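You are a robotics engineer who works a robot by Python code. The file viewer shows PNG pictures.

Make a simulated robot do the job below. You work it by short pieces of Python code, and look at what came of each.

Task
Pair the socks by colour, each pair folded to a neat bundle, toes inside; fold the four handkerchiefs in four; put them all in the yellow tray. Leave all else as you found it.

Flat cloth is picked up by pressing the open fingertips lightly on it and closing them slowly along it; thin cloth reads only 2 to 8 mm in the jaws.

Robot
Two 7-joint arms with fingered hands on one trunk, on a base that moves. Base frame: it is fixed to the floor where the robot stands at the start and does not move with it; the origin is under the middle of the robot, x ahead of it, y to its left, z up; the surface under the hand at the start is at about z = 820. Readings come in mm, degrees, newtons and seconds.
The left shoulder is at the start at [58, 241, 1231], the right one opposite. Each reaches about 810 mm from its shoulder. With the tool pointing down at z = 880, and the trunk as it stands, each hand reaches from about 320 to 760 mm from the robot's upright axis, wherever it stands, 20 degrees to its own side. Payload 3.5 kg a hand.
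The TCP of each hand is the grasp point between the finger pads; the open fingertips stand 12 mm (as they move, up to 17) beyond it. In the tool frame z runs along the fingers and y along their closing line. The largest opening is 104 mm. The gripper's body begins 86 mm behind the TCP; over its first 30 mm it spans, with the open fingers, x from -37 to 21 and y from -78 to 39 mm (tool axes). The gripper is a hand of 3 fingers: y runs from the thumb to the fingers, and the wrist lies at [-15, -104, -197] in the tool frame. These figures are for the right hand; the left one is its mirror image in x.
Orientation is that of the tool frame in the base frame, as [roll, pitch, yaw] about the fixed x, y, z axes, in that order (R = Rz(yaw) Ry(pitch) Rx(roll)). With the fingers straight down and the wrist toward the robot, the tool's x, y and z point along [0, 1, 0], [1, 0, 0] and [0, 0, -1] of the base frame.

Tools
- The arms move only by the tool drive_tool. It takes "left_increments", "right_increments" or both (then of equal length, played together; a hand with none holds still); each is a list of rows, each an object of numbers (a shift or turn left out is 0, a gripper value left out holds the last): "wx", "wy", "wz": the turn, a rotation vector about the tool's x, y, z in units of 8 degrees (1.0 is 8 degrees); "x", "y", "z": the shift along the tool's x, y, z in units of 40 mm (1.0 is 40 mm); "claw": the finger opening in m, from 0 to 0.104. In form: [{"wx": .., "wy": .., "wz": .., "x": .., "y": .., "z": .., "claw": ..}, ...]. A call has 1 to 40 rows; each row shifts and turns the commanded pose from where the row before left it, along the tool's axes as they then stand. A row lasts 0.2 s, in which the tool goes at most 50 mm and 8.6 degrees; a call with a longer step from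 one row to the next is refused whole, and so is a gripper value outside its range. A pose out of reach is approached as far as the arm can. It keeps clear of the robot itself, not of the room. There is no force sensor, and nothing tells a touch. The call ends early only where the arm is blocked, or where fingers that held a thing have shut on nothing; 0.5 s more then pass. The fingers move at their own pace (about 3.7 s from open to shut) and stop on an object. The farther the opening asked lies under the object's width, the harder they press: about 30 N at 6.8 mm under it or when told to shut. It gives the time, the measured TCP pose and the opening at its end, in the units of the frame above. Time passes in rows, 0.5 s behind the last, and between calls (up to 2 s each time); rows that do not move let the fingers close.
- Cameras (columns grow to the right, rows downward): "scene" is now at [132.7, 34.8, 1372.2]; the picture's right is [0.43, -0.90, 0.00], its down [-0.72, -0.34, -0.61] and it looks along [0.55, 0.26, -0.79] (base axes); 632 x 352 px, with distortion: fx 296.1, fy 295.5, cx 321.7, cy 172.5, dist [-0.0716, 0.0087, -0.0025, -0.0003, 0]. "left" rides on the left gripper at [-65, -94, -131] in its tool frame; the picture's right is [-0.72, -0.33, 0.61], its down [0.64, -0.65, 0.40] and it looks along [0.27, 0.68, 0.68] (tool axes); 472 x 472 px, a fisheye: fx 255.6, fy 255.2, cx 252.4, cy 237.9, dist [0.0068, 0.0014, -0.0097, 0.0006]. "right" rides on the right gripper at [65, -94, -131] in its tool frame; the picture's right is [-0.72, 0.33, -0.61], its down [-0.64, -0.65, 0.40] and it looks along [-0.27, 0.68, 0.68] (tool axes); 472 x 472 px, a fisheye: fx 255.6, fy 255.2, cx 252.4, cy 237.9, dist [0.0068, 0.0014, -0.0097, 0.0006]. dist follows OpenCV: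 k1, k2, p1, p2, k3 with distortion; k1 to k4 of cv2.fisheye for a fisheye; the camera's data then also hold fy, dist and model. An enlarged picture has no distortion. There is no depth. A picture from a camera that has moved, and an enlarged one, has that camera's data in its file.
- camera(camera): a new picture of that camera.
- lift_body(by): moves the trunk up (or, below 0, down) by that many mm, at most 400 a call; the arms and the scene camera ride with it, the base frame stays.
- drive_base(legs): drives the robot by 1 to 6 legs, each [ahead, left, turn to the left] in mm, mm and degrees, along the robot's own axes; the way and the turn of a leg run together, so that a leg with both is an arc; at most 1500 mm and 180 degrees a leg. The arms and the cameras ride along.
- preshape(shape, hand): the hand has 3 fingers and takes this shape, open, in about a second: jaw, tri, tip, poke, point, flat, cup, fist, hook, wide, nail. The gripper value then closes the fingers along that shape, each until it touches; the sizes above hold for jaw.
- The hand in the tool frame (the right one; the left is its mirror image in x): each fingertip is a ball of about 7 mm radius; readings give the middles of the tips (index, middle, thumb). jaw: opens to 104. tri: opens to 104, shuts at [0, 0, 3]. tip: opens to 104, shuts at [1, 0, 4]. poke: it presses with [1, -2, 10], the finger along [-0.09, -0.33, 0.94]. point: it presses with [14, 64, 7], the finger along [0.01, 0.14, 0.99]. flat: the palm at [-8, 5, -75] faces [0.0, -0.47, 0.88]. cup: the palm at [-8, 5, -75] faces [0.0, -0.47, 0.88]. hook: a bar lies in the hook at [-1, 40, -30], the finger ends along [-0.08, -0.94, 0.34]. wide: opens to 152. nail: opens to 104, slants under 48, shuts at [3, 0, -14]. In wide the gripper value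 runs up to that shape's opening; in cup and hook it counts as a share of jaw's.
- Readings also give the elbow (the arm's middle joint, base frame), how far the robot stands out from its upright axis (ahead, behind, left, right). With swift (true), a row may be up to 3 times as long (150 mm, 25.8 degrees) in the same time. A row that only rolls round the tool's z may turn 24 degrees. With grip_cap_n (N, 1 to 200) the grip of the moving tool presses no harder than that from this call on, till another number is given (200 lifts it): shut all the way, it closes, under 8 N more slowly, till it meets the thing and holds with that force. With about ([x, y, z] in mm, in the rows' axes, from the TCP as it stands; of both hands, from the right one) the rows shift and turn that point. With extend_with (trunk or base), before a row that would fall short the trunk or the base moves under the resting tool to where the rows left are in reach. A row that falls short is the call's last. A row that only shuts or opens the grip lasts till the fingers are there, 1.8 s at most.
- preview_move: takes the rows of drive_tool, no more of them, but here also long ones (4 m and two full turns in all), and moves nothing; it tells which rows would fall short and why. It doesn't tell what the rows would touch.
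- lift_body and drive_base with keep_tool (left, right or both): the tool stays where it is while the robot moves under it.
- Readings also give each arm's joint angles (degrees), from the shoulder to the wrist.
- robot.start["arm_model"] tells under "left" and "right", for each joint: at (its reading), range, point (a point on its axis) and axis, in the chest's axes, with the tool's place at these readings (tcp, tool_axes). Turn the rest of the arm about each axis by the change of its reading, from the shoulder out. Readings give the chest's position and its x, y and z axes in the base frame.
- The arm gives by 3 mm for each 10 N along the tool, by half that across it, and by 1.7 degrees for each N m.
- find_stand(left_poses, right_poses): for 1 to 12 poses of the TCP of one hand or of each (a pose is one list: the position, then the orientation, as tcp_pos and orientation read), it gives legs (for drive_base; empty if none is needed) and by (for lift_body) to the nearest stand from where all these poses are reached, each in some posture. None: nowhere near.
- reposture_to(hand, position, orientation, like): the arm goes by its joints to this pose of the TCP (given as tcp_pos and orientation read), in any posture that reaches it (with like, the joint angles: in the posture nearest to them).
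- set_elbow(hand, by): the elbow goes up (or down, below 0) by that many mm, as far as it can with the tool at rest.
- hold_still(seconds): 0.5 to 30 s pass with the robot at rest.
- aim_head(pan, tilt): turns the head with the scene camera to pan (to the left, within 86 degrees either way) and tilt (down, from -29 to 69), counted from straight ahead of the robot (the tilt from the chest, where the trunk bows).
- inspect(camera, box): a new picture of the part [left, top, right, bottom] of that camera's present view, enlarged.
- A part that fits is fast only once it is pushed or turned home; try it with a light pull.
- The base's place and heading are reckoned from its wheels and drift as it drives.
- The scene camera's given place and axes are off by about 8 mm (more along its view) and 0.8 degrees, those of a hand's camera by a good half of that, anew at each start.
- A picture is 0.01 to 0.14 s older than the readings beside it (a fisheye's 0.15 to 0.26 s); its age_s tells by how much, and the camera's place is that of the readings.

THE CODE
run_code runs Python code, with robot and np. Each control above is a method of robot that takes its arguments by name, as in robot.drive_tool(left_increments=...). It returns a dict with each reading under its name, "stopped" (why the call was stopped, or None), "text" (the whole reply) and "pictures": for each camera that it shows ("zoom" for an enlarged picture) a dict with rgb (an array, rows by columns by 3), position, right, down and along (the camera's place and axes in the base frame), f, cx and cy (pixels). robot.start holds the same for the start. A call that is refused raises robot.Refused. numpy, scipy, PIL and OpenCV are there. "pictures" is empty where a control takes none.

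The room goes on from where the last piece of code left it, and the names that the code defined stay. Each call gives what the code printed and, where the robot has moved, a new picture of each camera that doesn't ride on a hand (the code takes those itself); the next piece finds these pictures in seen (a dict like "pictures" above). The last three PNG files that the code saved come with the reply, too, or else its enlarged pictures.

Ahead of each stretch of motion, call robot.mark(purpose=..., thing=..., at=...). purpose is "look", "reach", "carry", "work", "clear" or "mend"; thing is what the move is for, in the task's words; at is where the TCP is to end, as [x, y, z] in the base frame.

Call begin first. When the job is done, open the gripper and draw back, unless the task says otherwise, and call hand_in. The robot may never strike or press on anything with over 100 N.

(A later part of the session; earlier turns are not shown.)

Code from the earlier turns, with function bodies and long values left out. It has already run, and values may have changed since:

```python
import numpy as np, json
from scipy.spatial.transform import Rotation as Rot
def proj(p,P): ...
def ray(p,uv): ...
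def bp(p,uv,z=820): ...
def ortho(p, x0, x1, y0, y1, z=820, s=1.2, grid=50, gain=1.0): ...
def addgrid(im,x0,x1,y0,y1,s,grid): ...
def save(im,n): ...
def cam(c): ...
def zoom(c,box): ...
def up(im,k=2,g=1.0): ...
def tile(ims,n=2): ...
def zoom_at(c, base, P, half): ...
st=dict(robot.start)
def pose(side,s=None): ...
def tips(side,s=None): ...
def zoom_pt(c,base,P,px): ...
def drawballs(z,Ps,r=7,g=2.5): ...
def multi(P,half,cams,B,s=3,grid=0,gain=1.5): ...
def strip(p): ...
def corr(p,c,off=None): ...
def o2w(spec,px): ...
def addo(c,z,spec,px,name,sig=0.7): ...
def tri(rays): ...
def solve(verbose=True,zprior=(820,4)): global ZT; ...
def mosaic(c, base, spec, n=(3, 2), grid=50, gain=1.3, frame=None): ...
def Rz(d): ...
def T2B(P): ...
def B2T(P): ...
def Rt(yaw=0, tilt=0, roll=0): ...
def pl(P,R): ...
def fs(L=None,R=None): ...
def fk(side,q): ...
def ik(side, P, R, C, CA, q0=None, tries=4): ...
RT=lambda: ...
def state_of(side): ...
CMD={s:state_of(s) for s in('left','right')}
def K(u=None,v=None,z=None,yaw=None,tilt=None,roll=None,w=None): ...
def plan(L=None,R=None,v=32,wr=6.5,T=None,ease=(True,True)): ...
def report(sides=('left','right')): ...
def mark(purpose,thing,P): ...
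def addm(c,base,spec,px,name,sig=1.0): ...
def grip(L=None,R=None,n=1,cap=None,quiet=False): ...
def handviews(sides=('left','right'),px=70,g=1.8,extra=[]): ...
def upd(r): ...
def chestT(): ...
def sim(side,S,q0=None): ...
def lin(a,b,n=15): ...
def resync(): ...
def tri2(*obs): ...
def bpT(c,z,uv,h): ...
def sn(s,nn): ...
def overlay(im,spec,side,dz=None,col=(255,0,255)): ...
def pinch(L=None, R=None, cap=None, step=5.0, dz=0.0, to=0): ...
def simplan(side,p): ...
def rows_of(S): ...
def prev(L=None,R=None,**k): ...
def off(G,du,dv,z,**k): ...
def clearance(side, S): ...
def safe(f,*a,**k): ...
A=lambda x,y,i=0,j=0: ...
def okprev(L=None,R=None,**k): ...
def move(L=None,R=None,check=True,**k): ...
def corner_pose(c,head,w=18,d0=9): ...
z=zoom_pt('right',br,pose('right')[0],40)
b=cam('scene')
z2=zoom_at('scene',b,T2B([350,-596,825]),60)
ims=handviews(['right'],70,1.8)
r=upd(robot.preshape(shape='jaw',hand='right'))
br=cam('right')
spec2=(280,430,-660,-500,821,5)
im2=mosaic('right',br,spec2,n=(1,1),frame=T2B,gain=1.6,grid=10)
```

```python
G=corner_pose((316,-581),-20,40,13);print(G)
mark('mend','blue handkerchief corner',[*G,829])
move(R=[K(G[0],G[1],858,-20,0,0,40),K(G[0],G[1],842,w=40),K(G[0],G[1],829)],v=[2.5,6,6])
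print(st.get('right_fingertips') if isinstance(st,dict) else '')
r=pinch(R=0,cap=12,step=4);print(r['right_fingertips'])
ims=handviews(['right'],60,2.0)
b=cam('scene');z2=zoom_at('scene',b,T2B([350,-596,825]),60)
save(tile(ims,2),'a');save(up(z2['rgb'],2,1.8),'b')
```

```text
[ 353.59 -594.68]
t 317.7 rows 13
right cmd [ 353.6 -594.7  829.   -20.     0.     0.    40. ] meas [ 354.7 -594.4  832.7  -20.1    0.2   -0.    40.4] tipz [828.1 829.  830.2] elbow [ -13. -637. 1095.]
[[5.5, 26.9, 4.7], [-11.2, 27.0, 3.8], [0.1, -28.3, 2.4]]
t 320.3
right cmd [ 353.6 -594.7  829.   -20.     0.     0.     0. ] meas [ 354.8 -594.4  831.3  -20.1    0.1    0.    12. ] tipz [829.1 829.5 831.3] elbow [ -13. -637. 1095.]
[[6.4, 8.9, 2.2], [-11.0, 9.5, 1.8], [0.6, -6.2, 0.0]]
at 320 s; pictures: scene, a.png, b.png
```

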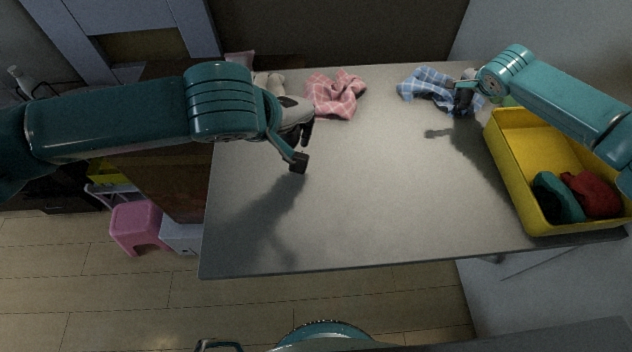

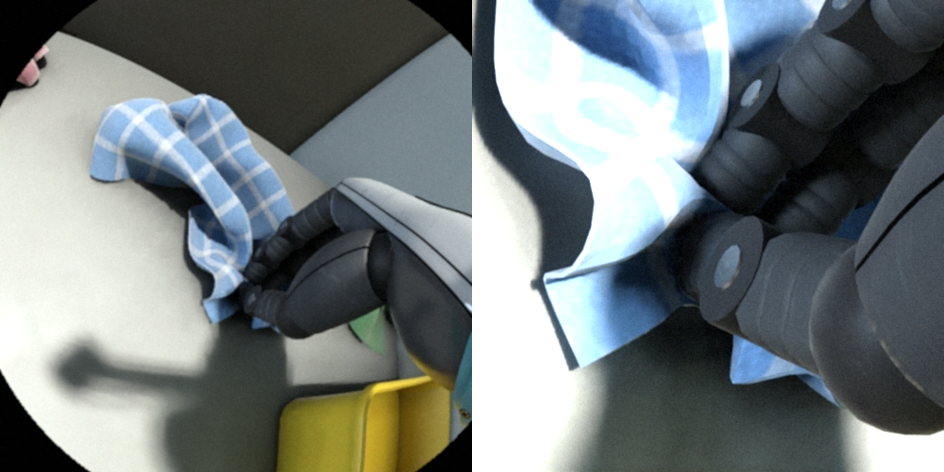

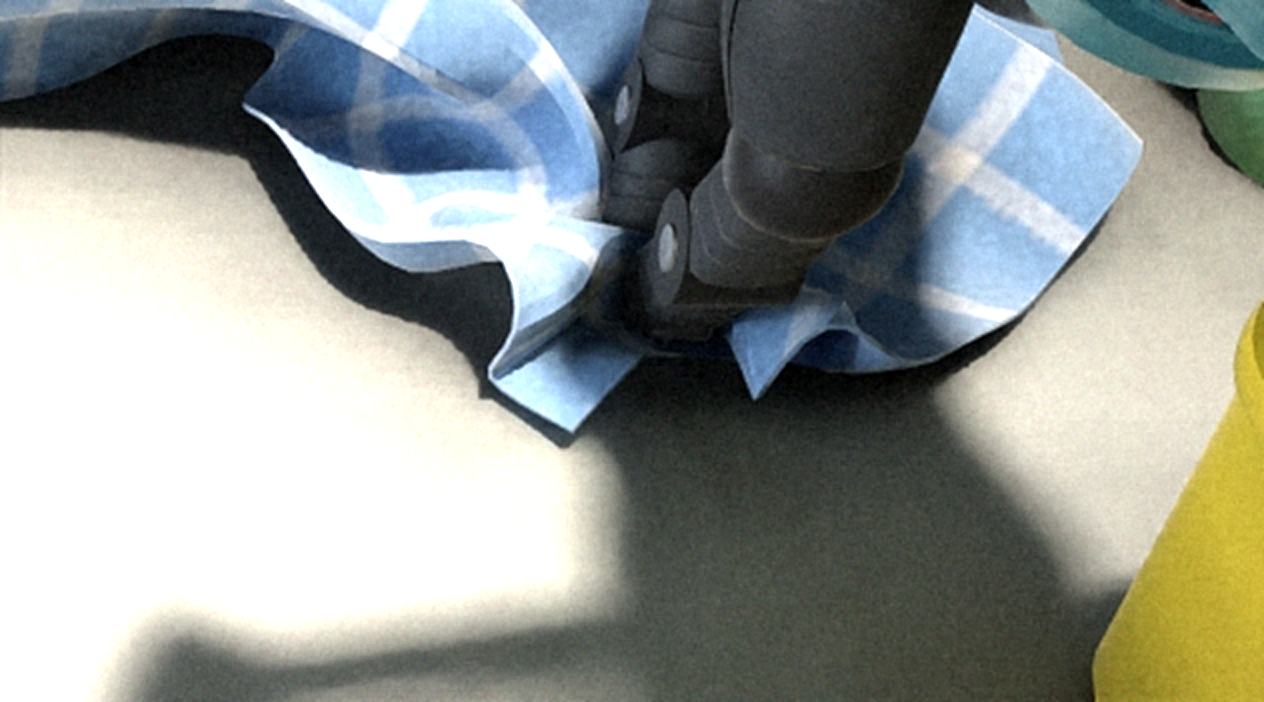

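```python
mark('carry','blue handkerchief',[95,-410,868])
try:
    move(L=[K(170,-170,951),K(180,-120,945,-55),K(200,-90,935,-75),K(210,-80,930,-80)],R=[K(350,-590,852),K(310,-490,872,-25),K(215,-425,872,-12),K(95,-410,868,0)],v=[8,22,26,26])
except RuntimeError as e: print(e)
print(st['right_fingertips'])
ims=handviews(['right'],60,2.0)
b=cam('scene')
spec=(0,450,-650,-150,821,2.2)
im=mosaic('scene',b,spec,n=(2,2),frame=T2B,gain=1.2)
save(tile(ims,2),'a');save(im,'b')
```

```text
t 324.8 rows 20
left cmd [210.  -80.  930.  -80.   -0.3  -0.2  26. ] meas [210.1 -79.7 930.2 -80.   -0.3  -0.3  26.4] tipz [925.4 977.6 927.5] elbow [  12.  221. 1162.]
right cmd [  95. -410.  868.    0.    0.    0.    0.] meas [  94.8 -410.1  868.1    0.1   -0.     0.1    3.2] tipz [864.4 864.6 866.4] elbow [ -94. -692. 1086.]
[[6.1, 8.9, 3.7], [-10.4, 7.2, 3.5], [-0.2, -4.3, 1.7]]
at 325 s; pictures: scene, a.png, b.png
```

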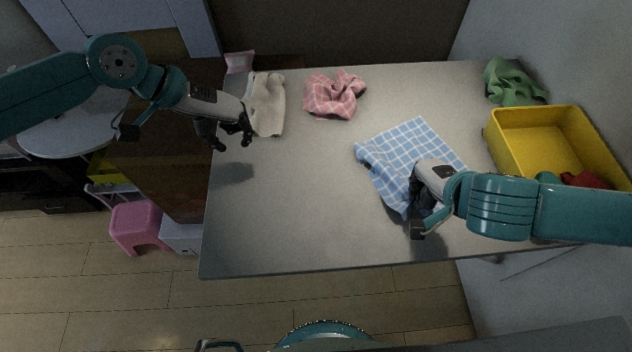

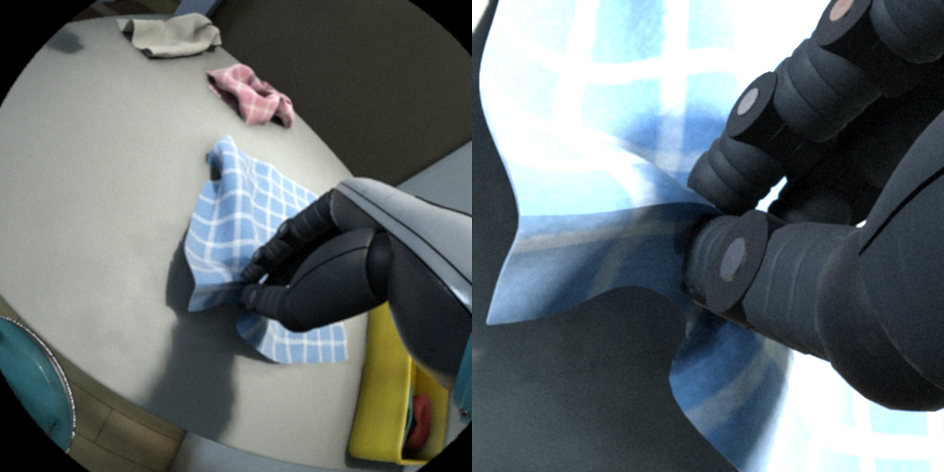

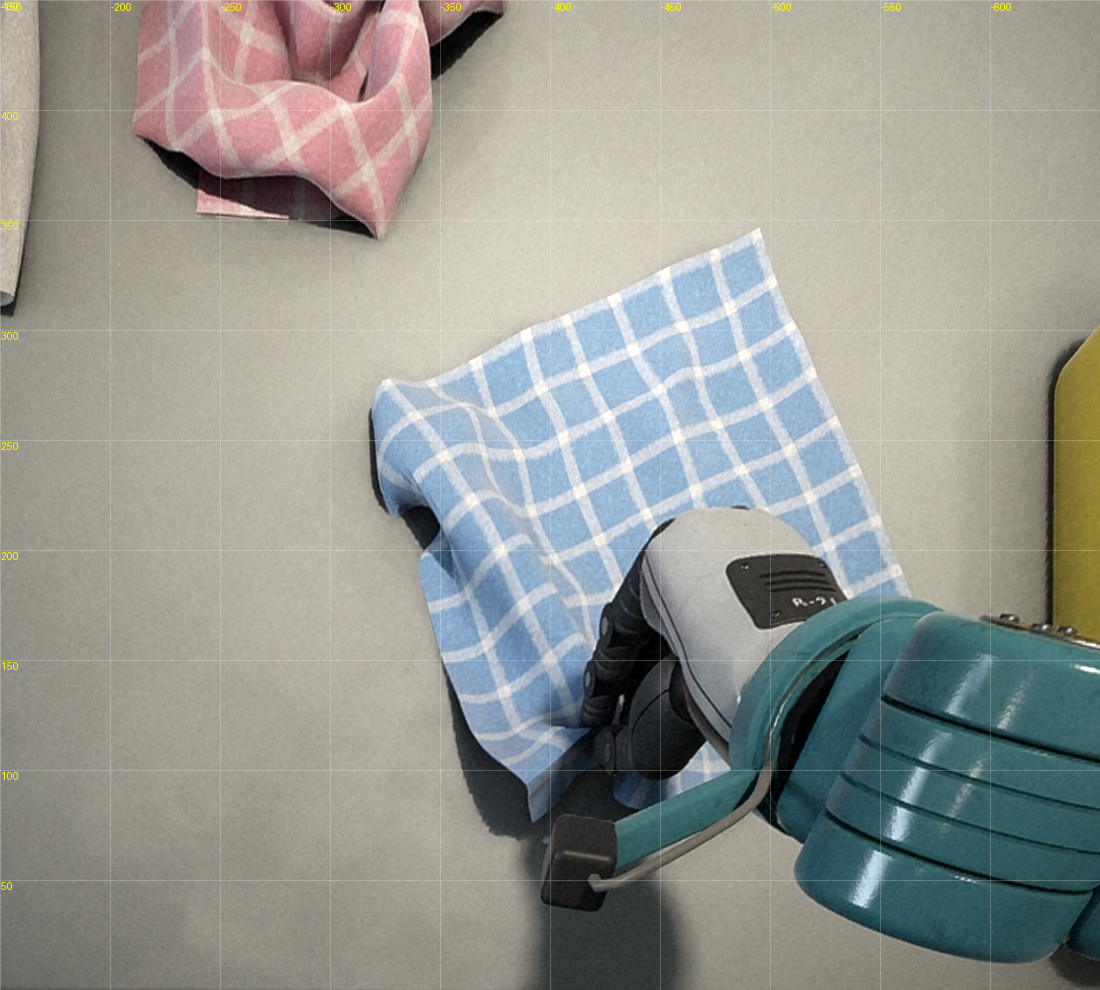

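```python
b=cam('scene');z1=zoom_at('scene',b,T2B([230,-340,830]),70)
bl=cam('left');z2=zoom_at('left',bl,T2B([230,-340,830]),90)
br=cam('right');z3=zoom_at('right',br,T2B([230,-340,830]),70)
save(up(z1['rgb'],2,1.2),'a');save(tile([up(bl['rgb'],2,1.2),up(z2['rgb'],2,1.2)],2),'b');save(up(z3['rgb'],2,1.1),'c')
```

```text
at 325 s; pictures: a.png, b.png, c.png
```

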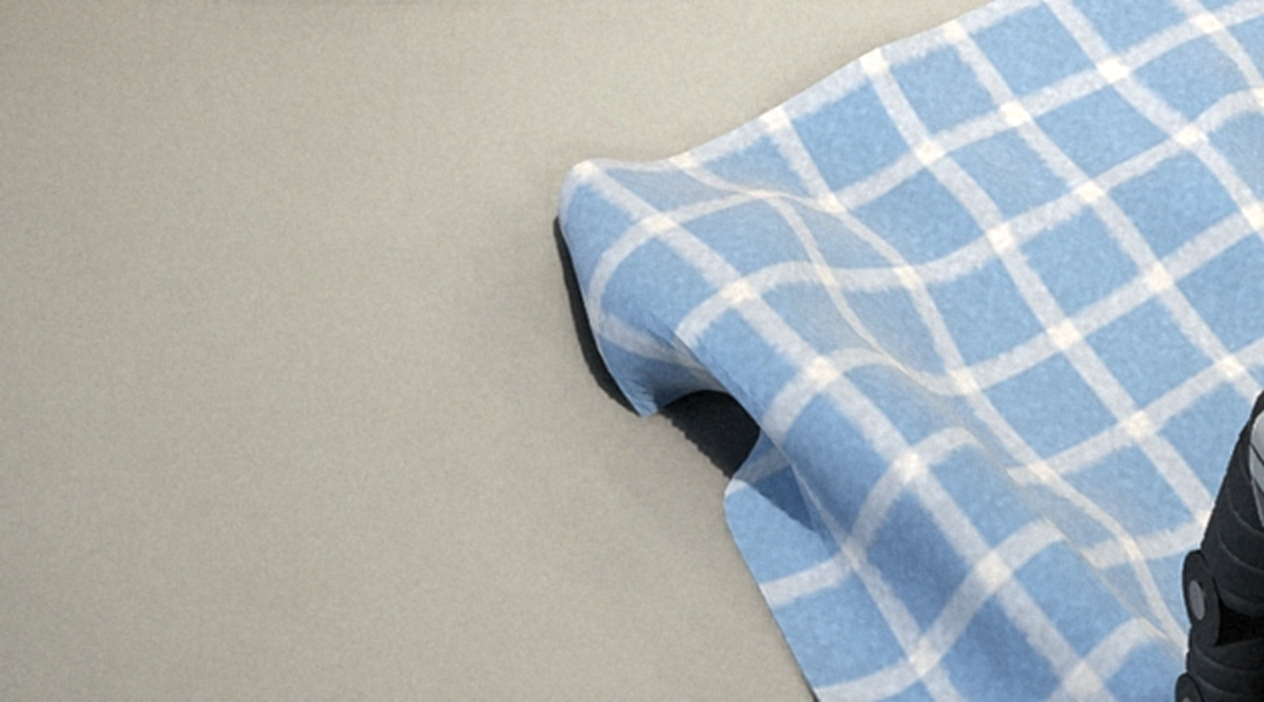

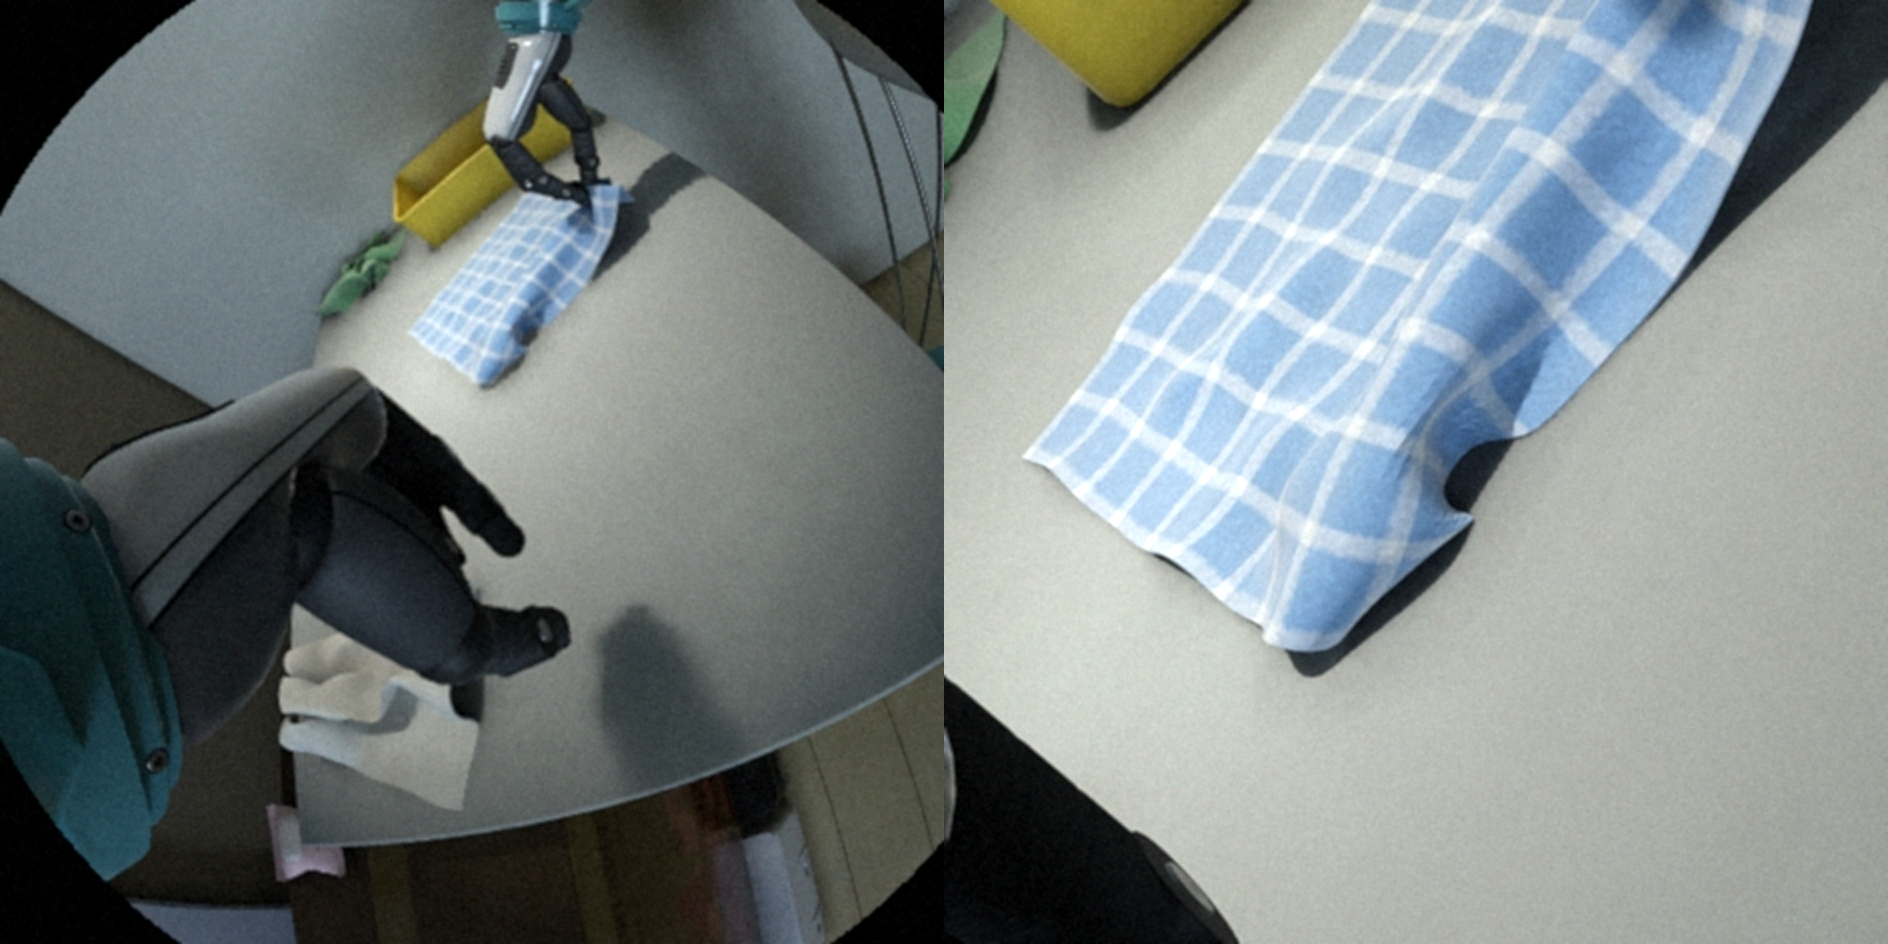

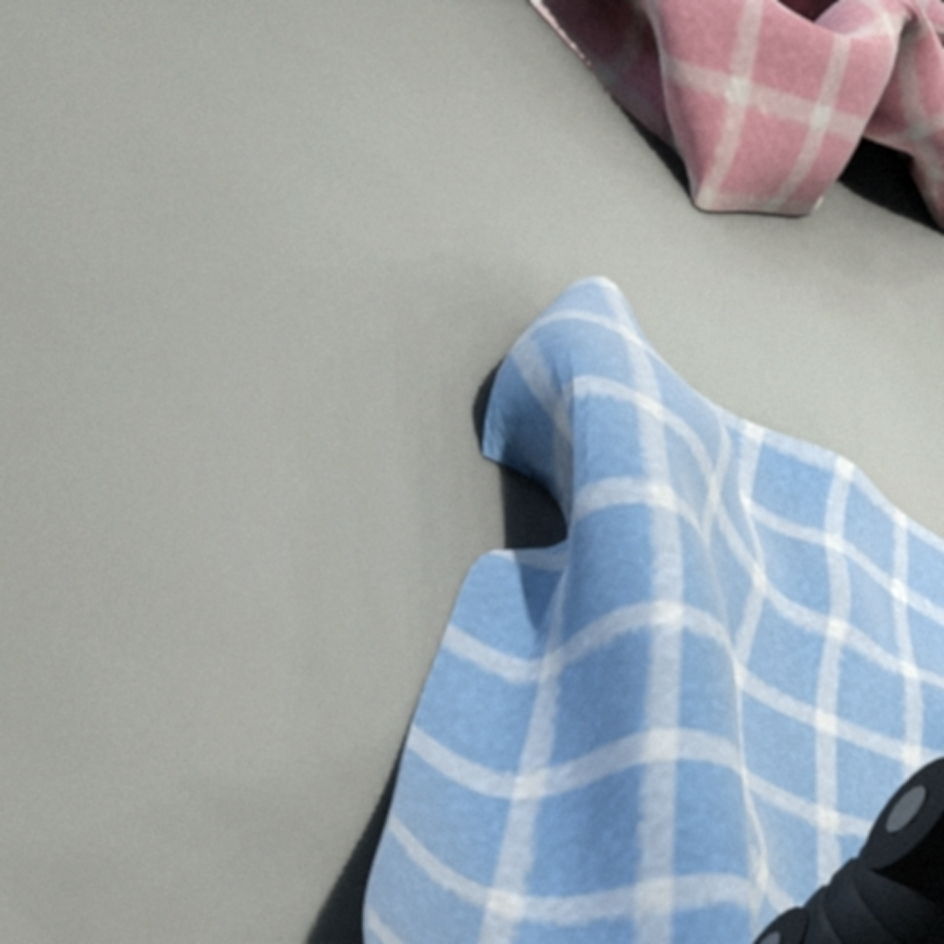

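```python
for n,a,c in [('edge',(583,168),(600,282)),('A',(655,221),(627,330)),('B',(738,292),(655,410)),('C',(822,370),(660,495)),('D',(908,465),(668,610)),('corner',(643,413),(485,457)),('x11',(597,322),(520,350))]:
    print(n,tri2(('scene',z1,np.array(a)/2),('right',z3,np.array(c)/2)))
```

```text
edge (array([ 267.5, -322.6,  831.2]), np.float64(1.1))
A (array([ 246.8, -333.2,  840.4]), np.float64(0.7))
B (array([ 225.7, -345.9,  845.4]), np.float64(0.2))
C (array([ 203.9, -356.5,  848.9]), np.float64(0.8))
D (array([ 181.9, -368.4,  849.3]), np.float64(0.4))
corner (array([ 218.2, -329. ,  816.9]), np.float64(0.4))
x11 (array([ 231.3, -320.9,  830.6]), np.float64(0.2))
at 325 s; pictures: none, as the robot has not moved
```

```python
G=np.array([240,-331])
mark('reach','blue handkerchief second corner',[*G,832])
r=upd(robot.preshape(shape='jaw',hand='left'));CMD['left'][6]=r['left_width']
move(L=[K(235,-300,895,-62,0,0,46),K(G[0],G[1],865,-60,w=46),K(G[0],G[1],832)],v=[24,14,9])
ims=handviews(['left'],70,1.6)
save(tile(ims,2),'a')
```

```text
t 330.1 rows 18
left cmd [ 240. -331.  832.  -60.    0.    0.   46.] meas [ 240.6 -331.   832.7  -60.     0.2    0.3   44. ] tipz [828.3 828.7 828.9] elbow [  63.   -1. 1107.]
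at 330 s; pictures: scene, a.png
```

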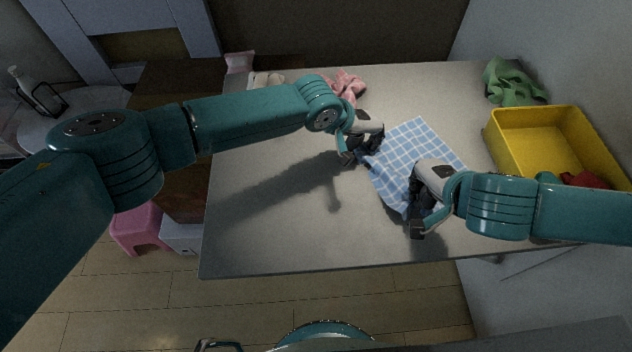

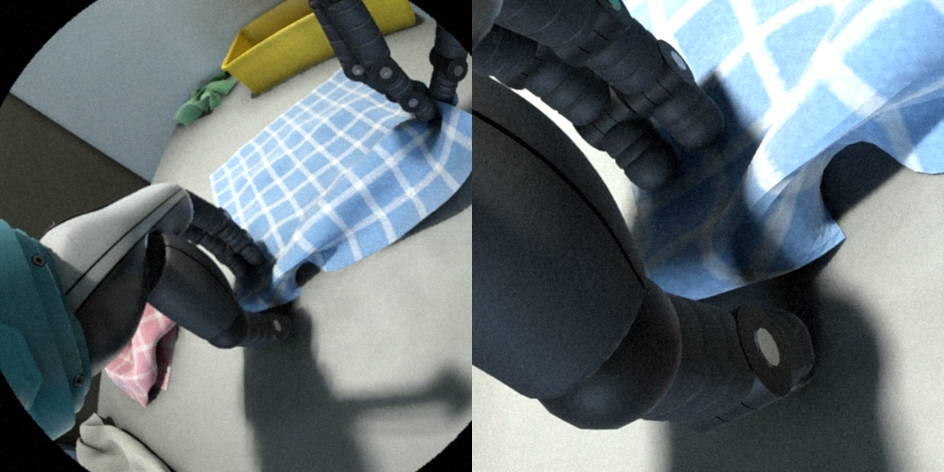

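```python
r=pinch(L=0.2,cap=12,step=5);print(r['left_fingertips'])
ims=handviews(['left'],70,1.6)
br=cam('right');z3=zoom_at('right',br,T2B([230,-340,830]),70)
save(tile(ims,2),'a');save(up(z3['rgb'],2,1.3),'c')
```

```text
t 333.5
left cmd [ 242.3 -335.   832.   -60.     0.     0.     0. ] meas [ 243.2 -335.4  832.4  -60.     0.2    0.3   10.4] tipz [830.  829.9 831.6] elbow [  62.   -7. 1107.]
[[-5.3, 7.8, 2.4], [10.9, 10.6, 2.6], [-0.5, -6.0, 0.8]]
at 334 s; pictures: scene, a.png, c.png
```

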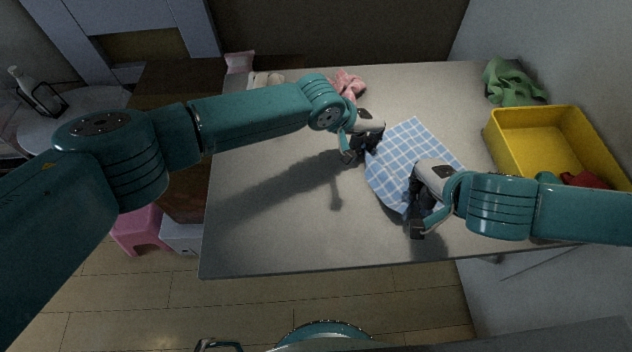

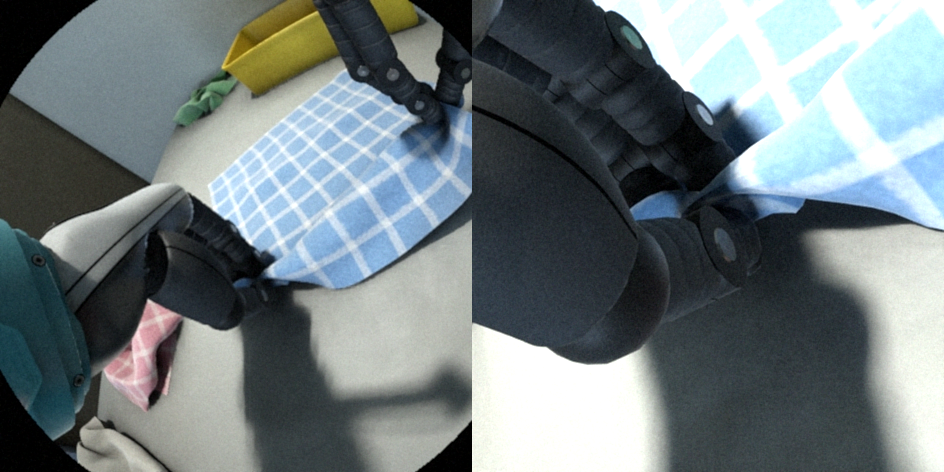

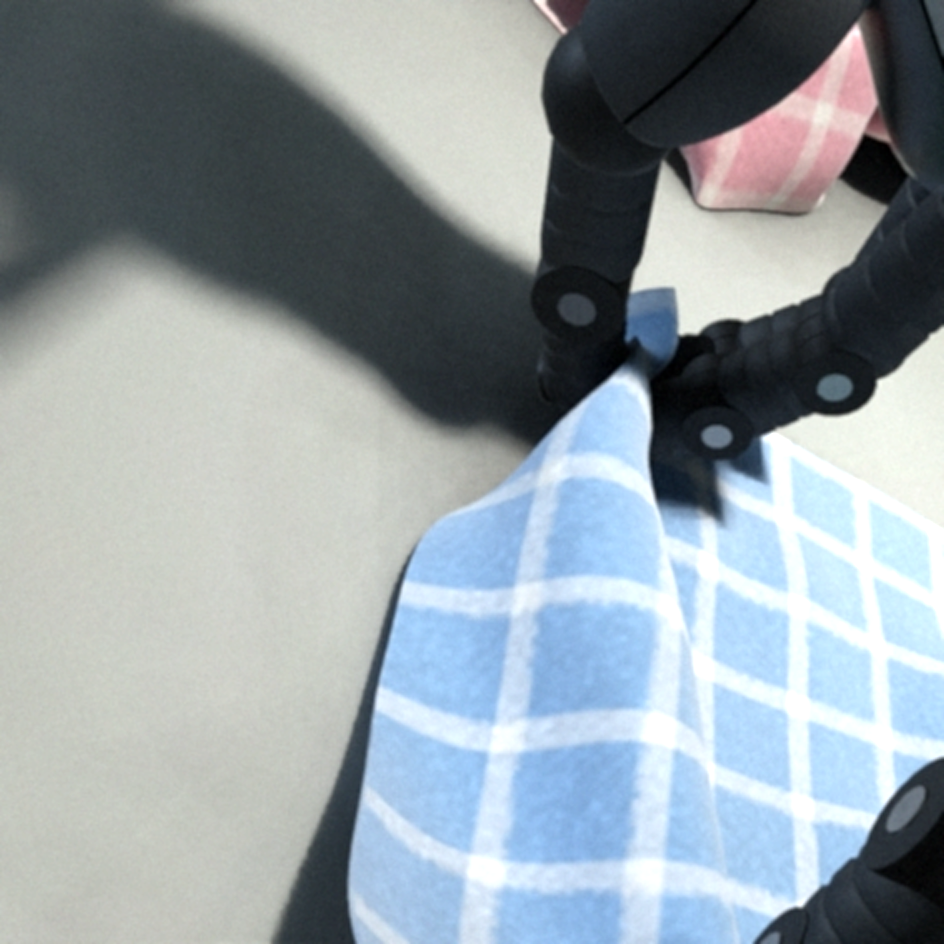

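```python
def eul(Rl):
    e=Rot.from_matrix(Rt().T@Rl).as_euler('ZXY',degrees=True);return [-e[0],-e[1],e[2]]
def vec(h): return np.array([np.cos(np.radians(h)),np.sin(np.radians(h))])
def pairK(M,z,phi,half,dL,dR,lean=0,w=None,dzL=0,dzR=0):
    s=vec(phi);out=[]
    Q=Rot.from_rotvec(-np.radians(lean)*np.r_[s,0]).as_matrix()
    for sg,d,dz in((1,dL,dzL),(-1,dR,dzR)):
        P=np.array(M[:2])+sg*half*s
        out.append(K(P[0],P[1],z+dz,*eul(Q@Rt(phi-90+d)),w))
    return out
def pairs(lst): return dict(L=[a[0] for a in lst],R=[a[1] for a in lst])
print(np.round(Rt(*pairK((0,0),0,90,80,0,0,-30)[0][3:6])[:,2],2))
kf=[pairK((166,-368),885,30,82,2,56),pairK((140,-335),955,52,82,0,48),pairK((110,-290),1025,70,82,0,45)]
prev(**pairs(kf),v=30)
M0=np.array([110,-290]);e=vec(-20)
kf2=kf+[pairK(M0+e*25,995,70,82,0,45),pairK(M0+e*110,915,70,82,0,45),pairK(M0+e*170,880,70,82,0,45),pairK(M0+e*120,890,70,82,0,45,-15),pairK(M0+e*50,850,70,82,0,45,-30)]
prev(**pairs(kf2),v=30)
mark('work','blue handkerchief',[110,-290,1025])
move(**pairs(kf),v=[16,26,26])
ims=handviews(['left','right'],70,1.6)
b=cam('scene');z=zoom_at('scene',b,T2B([110,-290,930]),170)
save(tile(ims,2),'a');save(up(z['rgb'],2,1.3),'b')
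```

```text
[-0.5   0.   -0.87]
11 rows ['right hand would fall short: row 5, 6, 7, 8, 9, 10 (row 5: joint 4 at its end (1 is at the shoulder); short by 10.0 mm and 2.0 degrees; the last pose is in reach with the trunk moved by 100.0 mm; with extend_with the robot looks for a place from which the rows are in reach)']
  at left [ 211. -295.  929.  -47.    0.    0.]
  at right [  92. -404.  926.    3.    0.    0.]
right max err 26.3 elbow v min -701.0 end [ -30. -695. 1224.] q [ 93.  58. -88. 142.  62. -73.  62.]
23 rows ['right hand would fall short: row 5, 6, 7, 8, 9 (row 5: joint 4 at its end (1 is at the shoulder); short by 17.0 mm and 4.0 degrees; another posture of the arm reaches the last pose; with extend_with the robot looks for a place from which the rows are in reach)']
  at left [ 206. -289.  935.  -44.    0.    0.]
  at right [  92. -403.  933.    5.    0.    0.]
right max err 26.3 elbow v min -706.0 end [ -24. -679. 1158.] q [ 76.  53. -99. 106.  81. -46.  33.]
['right hand would fall short: row 7, 8, 9, 10, 11, 12 (row 7: joint 4 at its end (1 is at the shoulder); short by 18.0 mm and 4.0 degrees; the last pose is in reach with the trunk moved by 100.0 mm; with extend_with the robot looks for a place from which the rows are in reach)']
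Traceback (most recent call last):
  File "code131", line 19, in <module>
    move(**pairs(kf),v=[16,26,26])
    ~~~~^^^^^^^^^^^^^^^^^^^^^^^^^^
  File "code102", line 12, in move
    if check and not okprev(L,R,**{a:b for a,b in k.items() if a in('v','wr','T','ease')}): raise RuntimeError('preview failed, nothing moved')
                                                                                            ^^^^^^^^^^^^^^^^^^^^^^^^^^^^^^^^^^^^^^^^^^^^^^^^^^^
RuntimeError: preview failed, nothing moved
at 334 s; pictures: scene
```

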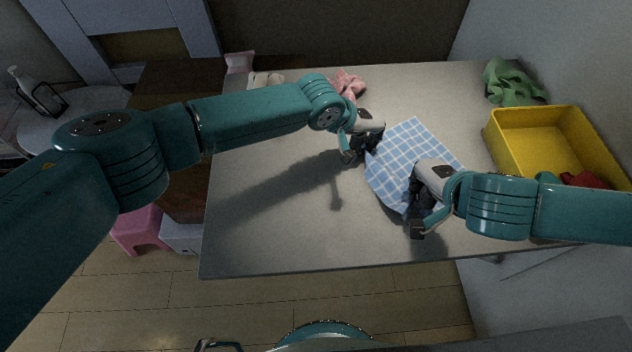

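```python
for phi,M0,ln in[(90,(125,-270),0),(90,(115,-270),-15),(80,(125,-280),-12)]:
    M0=np.array(M0);e=vec(phi-90)
    kf=[pairK((175,-365),885,32,82,2,56),pairK((165,-320),955,60,82,0,48,ln*.6),pairK(M0,1025,phi,82,0,45,ln)]
    kf2=kf+[pairK(M0+e*25,995,phi,82,0,45,ln),pairK(M0+e*110,915,phi,82,0,45,ln),pairK(M0+e*170,880,phi,82,0,45,ln),pairK(M0+e*120,890,phi,82,0,45,-20),pairK(M0+e*50,850,phi,82,0,45,-35)]
    print(phi,M0,ln);prev(**pairs(kf2),v=30)
```

```text
90 [ 125 -270] 0
26 rows ['every row is in reach']
right max err 0.5 elbow v min -700.0 end [  15. -601. 1096.] q [ 63.  34. -73.  79.  89. -71.  -1.]
90 [ 115 -270] -15
25 rows ['every row is in reach']
right max err 0.5 elbow v min -703.0 end [   7. -606. 1089.] q [ 61.  35. -70.  82.  86. -73.   1.]
80 [ 125 -280] -12
23 rows ['every row is in reach']
right max err 0.5 elbow v min -702.0 end [ -13. -633. 1091.] q [ 58.  41. -69.  88.  84. -68.  11.]
at 334 s; pictures: scene
```

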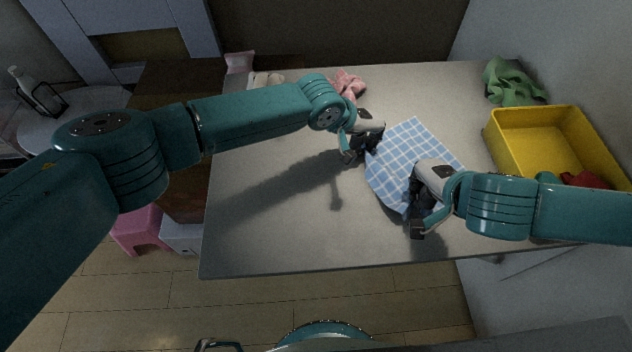

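```python
phi=82;M0=np.array([118,-278]);e=vec(phi-90);ln=-12
kf=[pairK((175,-365),885,32,82,2,56),pairK((165,-320),955,58,82,0,48,ln*.6),pairK(M0,1025,phi,82,0,45,ln)]
mark('work','blue handkerchief',[*M0,1025])
move(**pairs(kf),v=[16,26,26])
ims=handviews(['left','right'],70,1.6)
b=cam('scene');z=zoom_at('scene',b,T2B([118,-280,930]),170)
save(tile(ims,2),'a');save(up(z['rgb'],2,1.3),'b')
```

```text
t 337.0 rows 14
left cmd [ 129.4 -196.8 1025.    -8.   -12.     0.     0. ] meas [ 129.6 -197.  1024.3   -7.9  -12.     0.    10. ] tipz [1020.3 1020.4 1024.6] elbow [  81.  104. 1204.]
right cmd [ 106.6 -359.2 1025.    37.6   -8.5    8.5    0. ] meas [ 106.5 -359.3 1024.9   37.8   -8.4    8.5    3. ] tipz [1020.9 1018.9 1023.8] elbow [ -34. -689. 1161.]
at 339 s; pictures: scene, a.png, b.png
```

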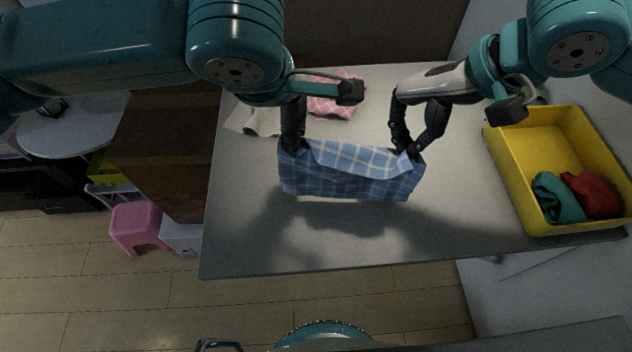

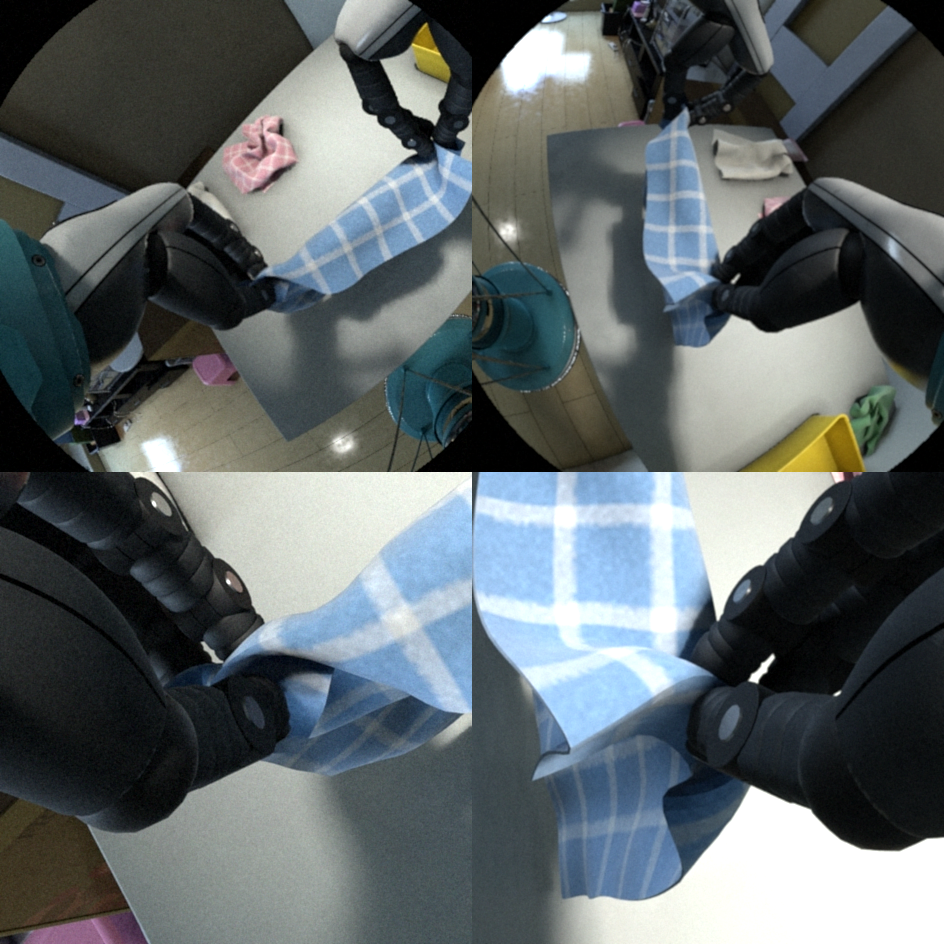

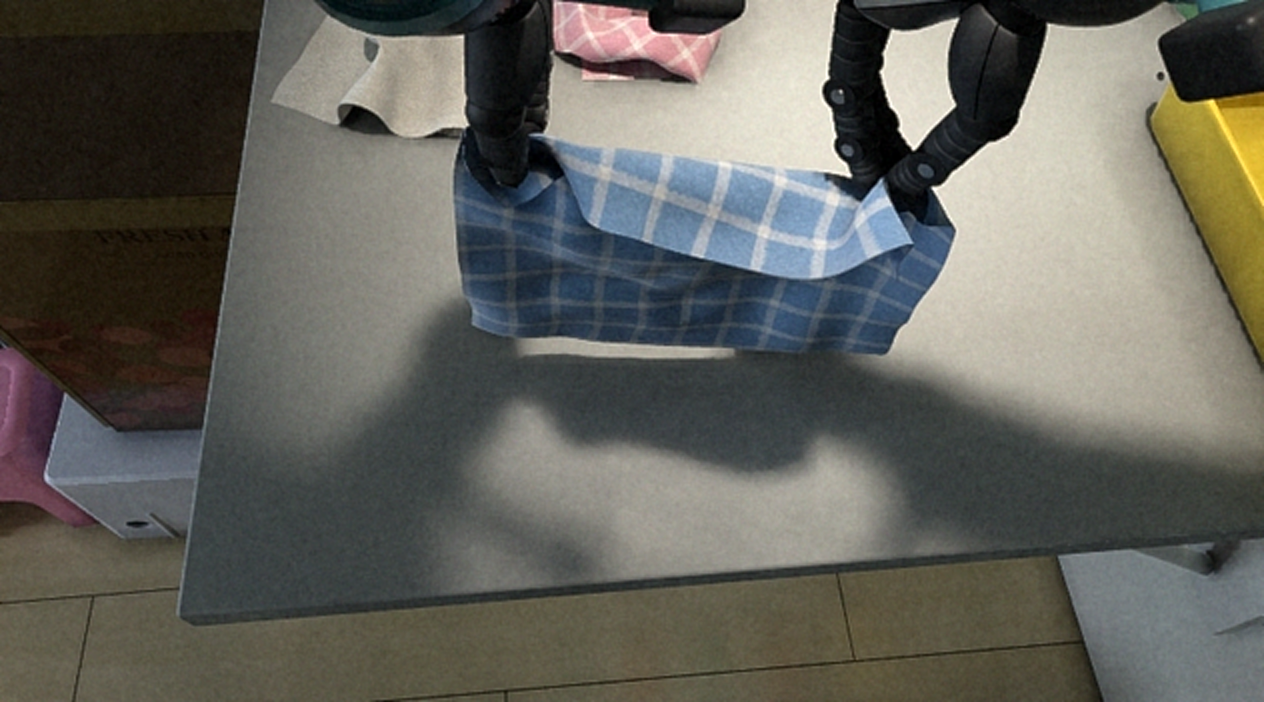

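```python
print(bpT('scene',z,np.array([[472,322],[520,337],[735,347],[885,353]])/2,832))
kf=[pairK(M0+e*30,1008,phi,82,0,45,ln),pairK(M0+e*95,945,phi,82,0,45,ln),pairK(M0+e*165,885,phi,82,0,45,ln)]
mark('work','blue handkerchief',[*(M0+e*165),885])
move(**pairs(kf),v=[20,22,20])
ims=handviews(['left','right'],70,1.6)
b=cam('scene')
spec=(30,400,-500,-100,821,2.5)
im=mosaic('scene',b,spec,n=(2,2),frame=T2B,gain=1.5)
save(tile(ims,2),'a');save(im,'b')
```

```text
[[ 156.4 -158.3  832. ]
 [ 143.6 -186.9  832. ]
 [ 125.4 -314.   832. ]
 [ 113.5 -401.6  832. ]]
t 341.8 rows 12
left cmd [ 292.8 -219.8  885.    -8.   -12.     0.     0. ] meas [ 293.3 -219.6  884.4   -8.   -12.1    0.    10. ] tipz [880.4 880.5 884.7] elbow [  79.   32. 1143.]
right cmd [ 270.  -382.2  885.    37.6   -8.5    8.5    0. ] meas [ 270.3 -381.7  885.2   37.8   -8.4    8.5    3. ] tipz [881.2 879.2 884.1] elbow [   8. -622. 1108.]
at 342 s; pictures: scene, a.png, b.png
```

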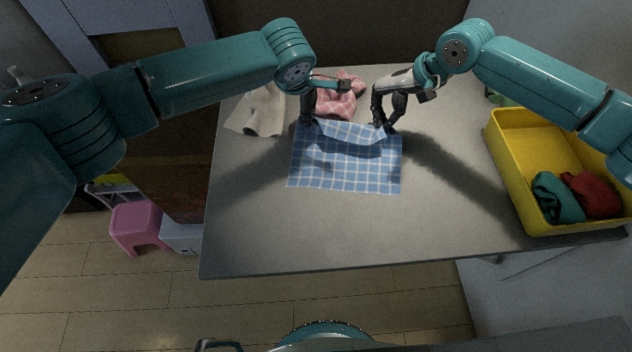

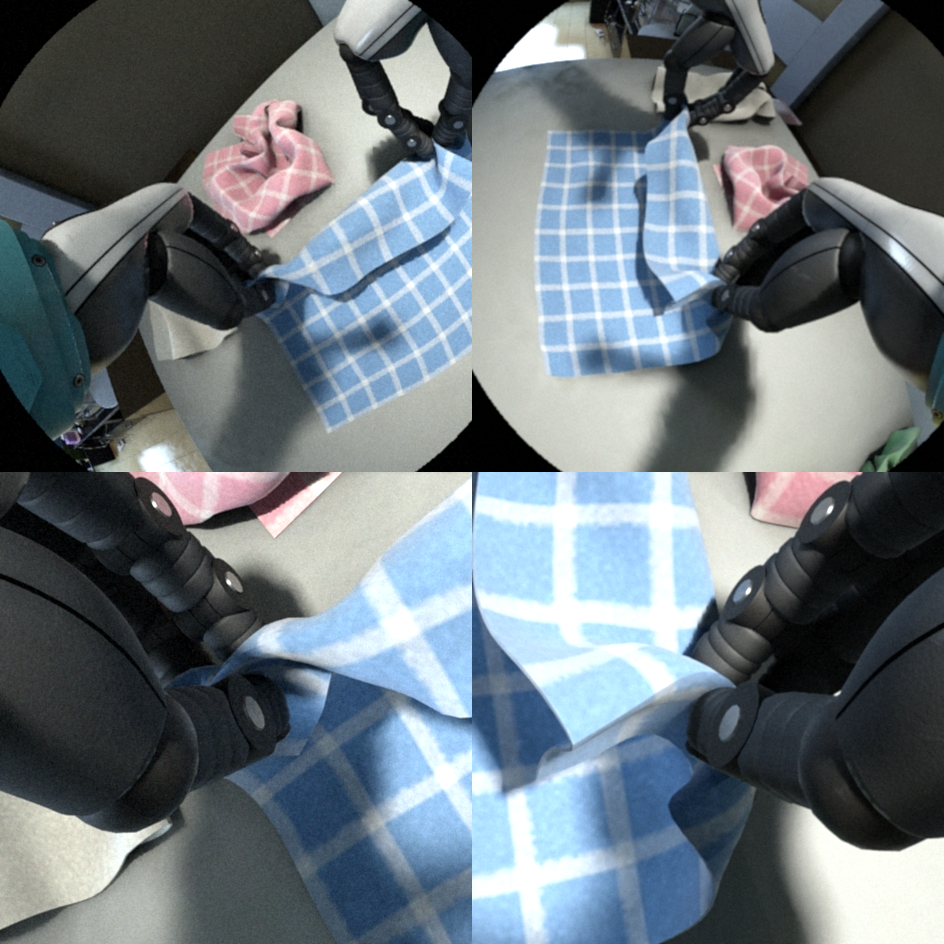

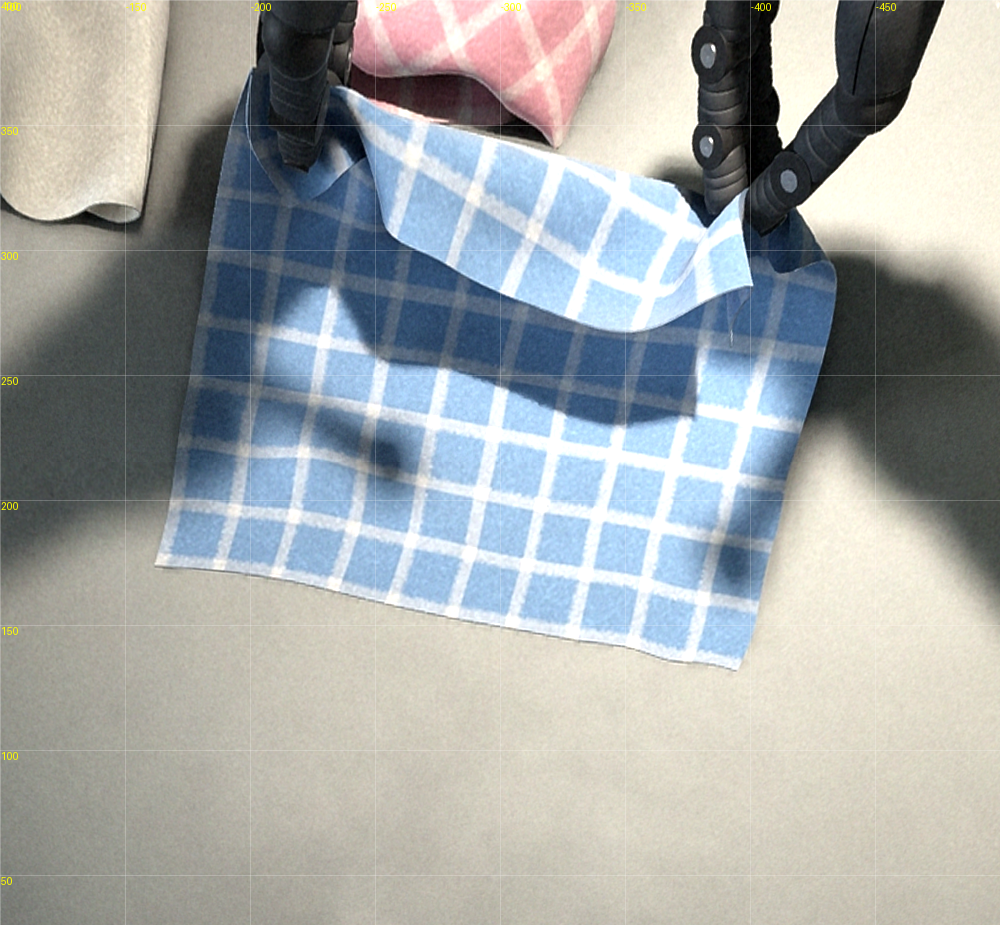

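```python
BL=np.array([173,-162.]);BR=np.array([132,-395.]);s=vec(80);e=vec(-10)
PL=BL+62*e-31*s;PR=BR+46*e+42*s
Mf=(PL+PR)/2;d=PL-PR;phf=np.degrees(np.arctan2(d[1],d[0]));hf=np.linalg.norm(d)/2;print(PL,PR,Mf,phf,hf)
kf=[pairK(Mf+e*45,886,79,82,2,47,-18),pairK(Mf+e*12,870,76,82,4,50,-25),pairK(Mf,852,phf,hf,6,51,-28)]
mark('work','blue handkerchief',[*Mf,852])
move(**pairs(kf),v=[14,14,10])
ims=handviews(['left','right'],70,1.6)
b=cam('scene')
spec=(80,330,-450,-120,821,3.5)
im=mosaic('scene',b,spec,n=(2,2),frame=T2B,gain=1.5)
save(tile(ims,2),'a');save(im,'b')
```

```text
[ 228.67 -203.3 ] [ 184.59 -361.63] [ 206.63 -282.46] 74.44234384644035 82.17618089474564
t 344.2 rows 10
left cmd [ 228.7 -203.3  852.    -8.8  -27.8    3.2    0. ] meas [ 229.3 -203.2  851.7   -8.9  -27.5    3.2   10. ] tipz [845.7 846.1 853.3] elbow [  75.   29. 1130.]
right cmd [ 184.6 -361.6  852.    38.9  -17.2   22.5    0. ] meas [ 184.4 -361.5  852.    39.1  -16.9   22.4    3. ] tipz [848.4 843.  852. ] elbow [ -15. -633. 1086.]
at 344 s; pictures: scene, a.png, b.png
```

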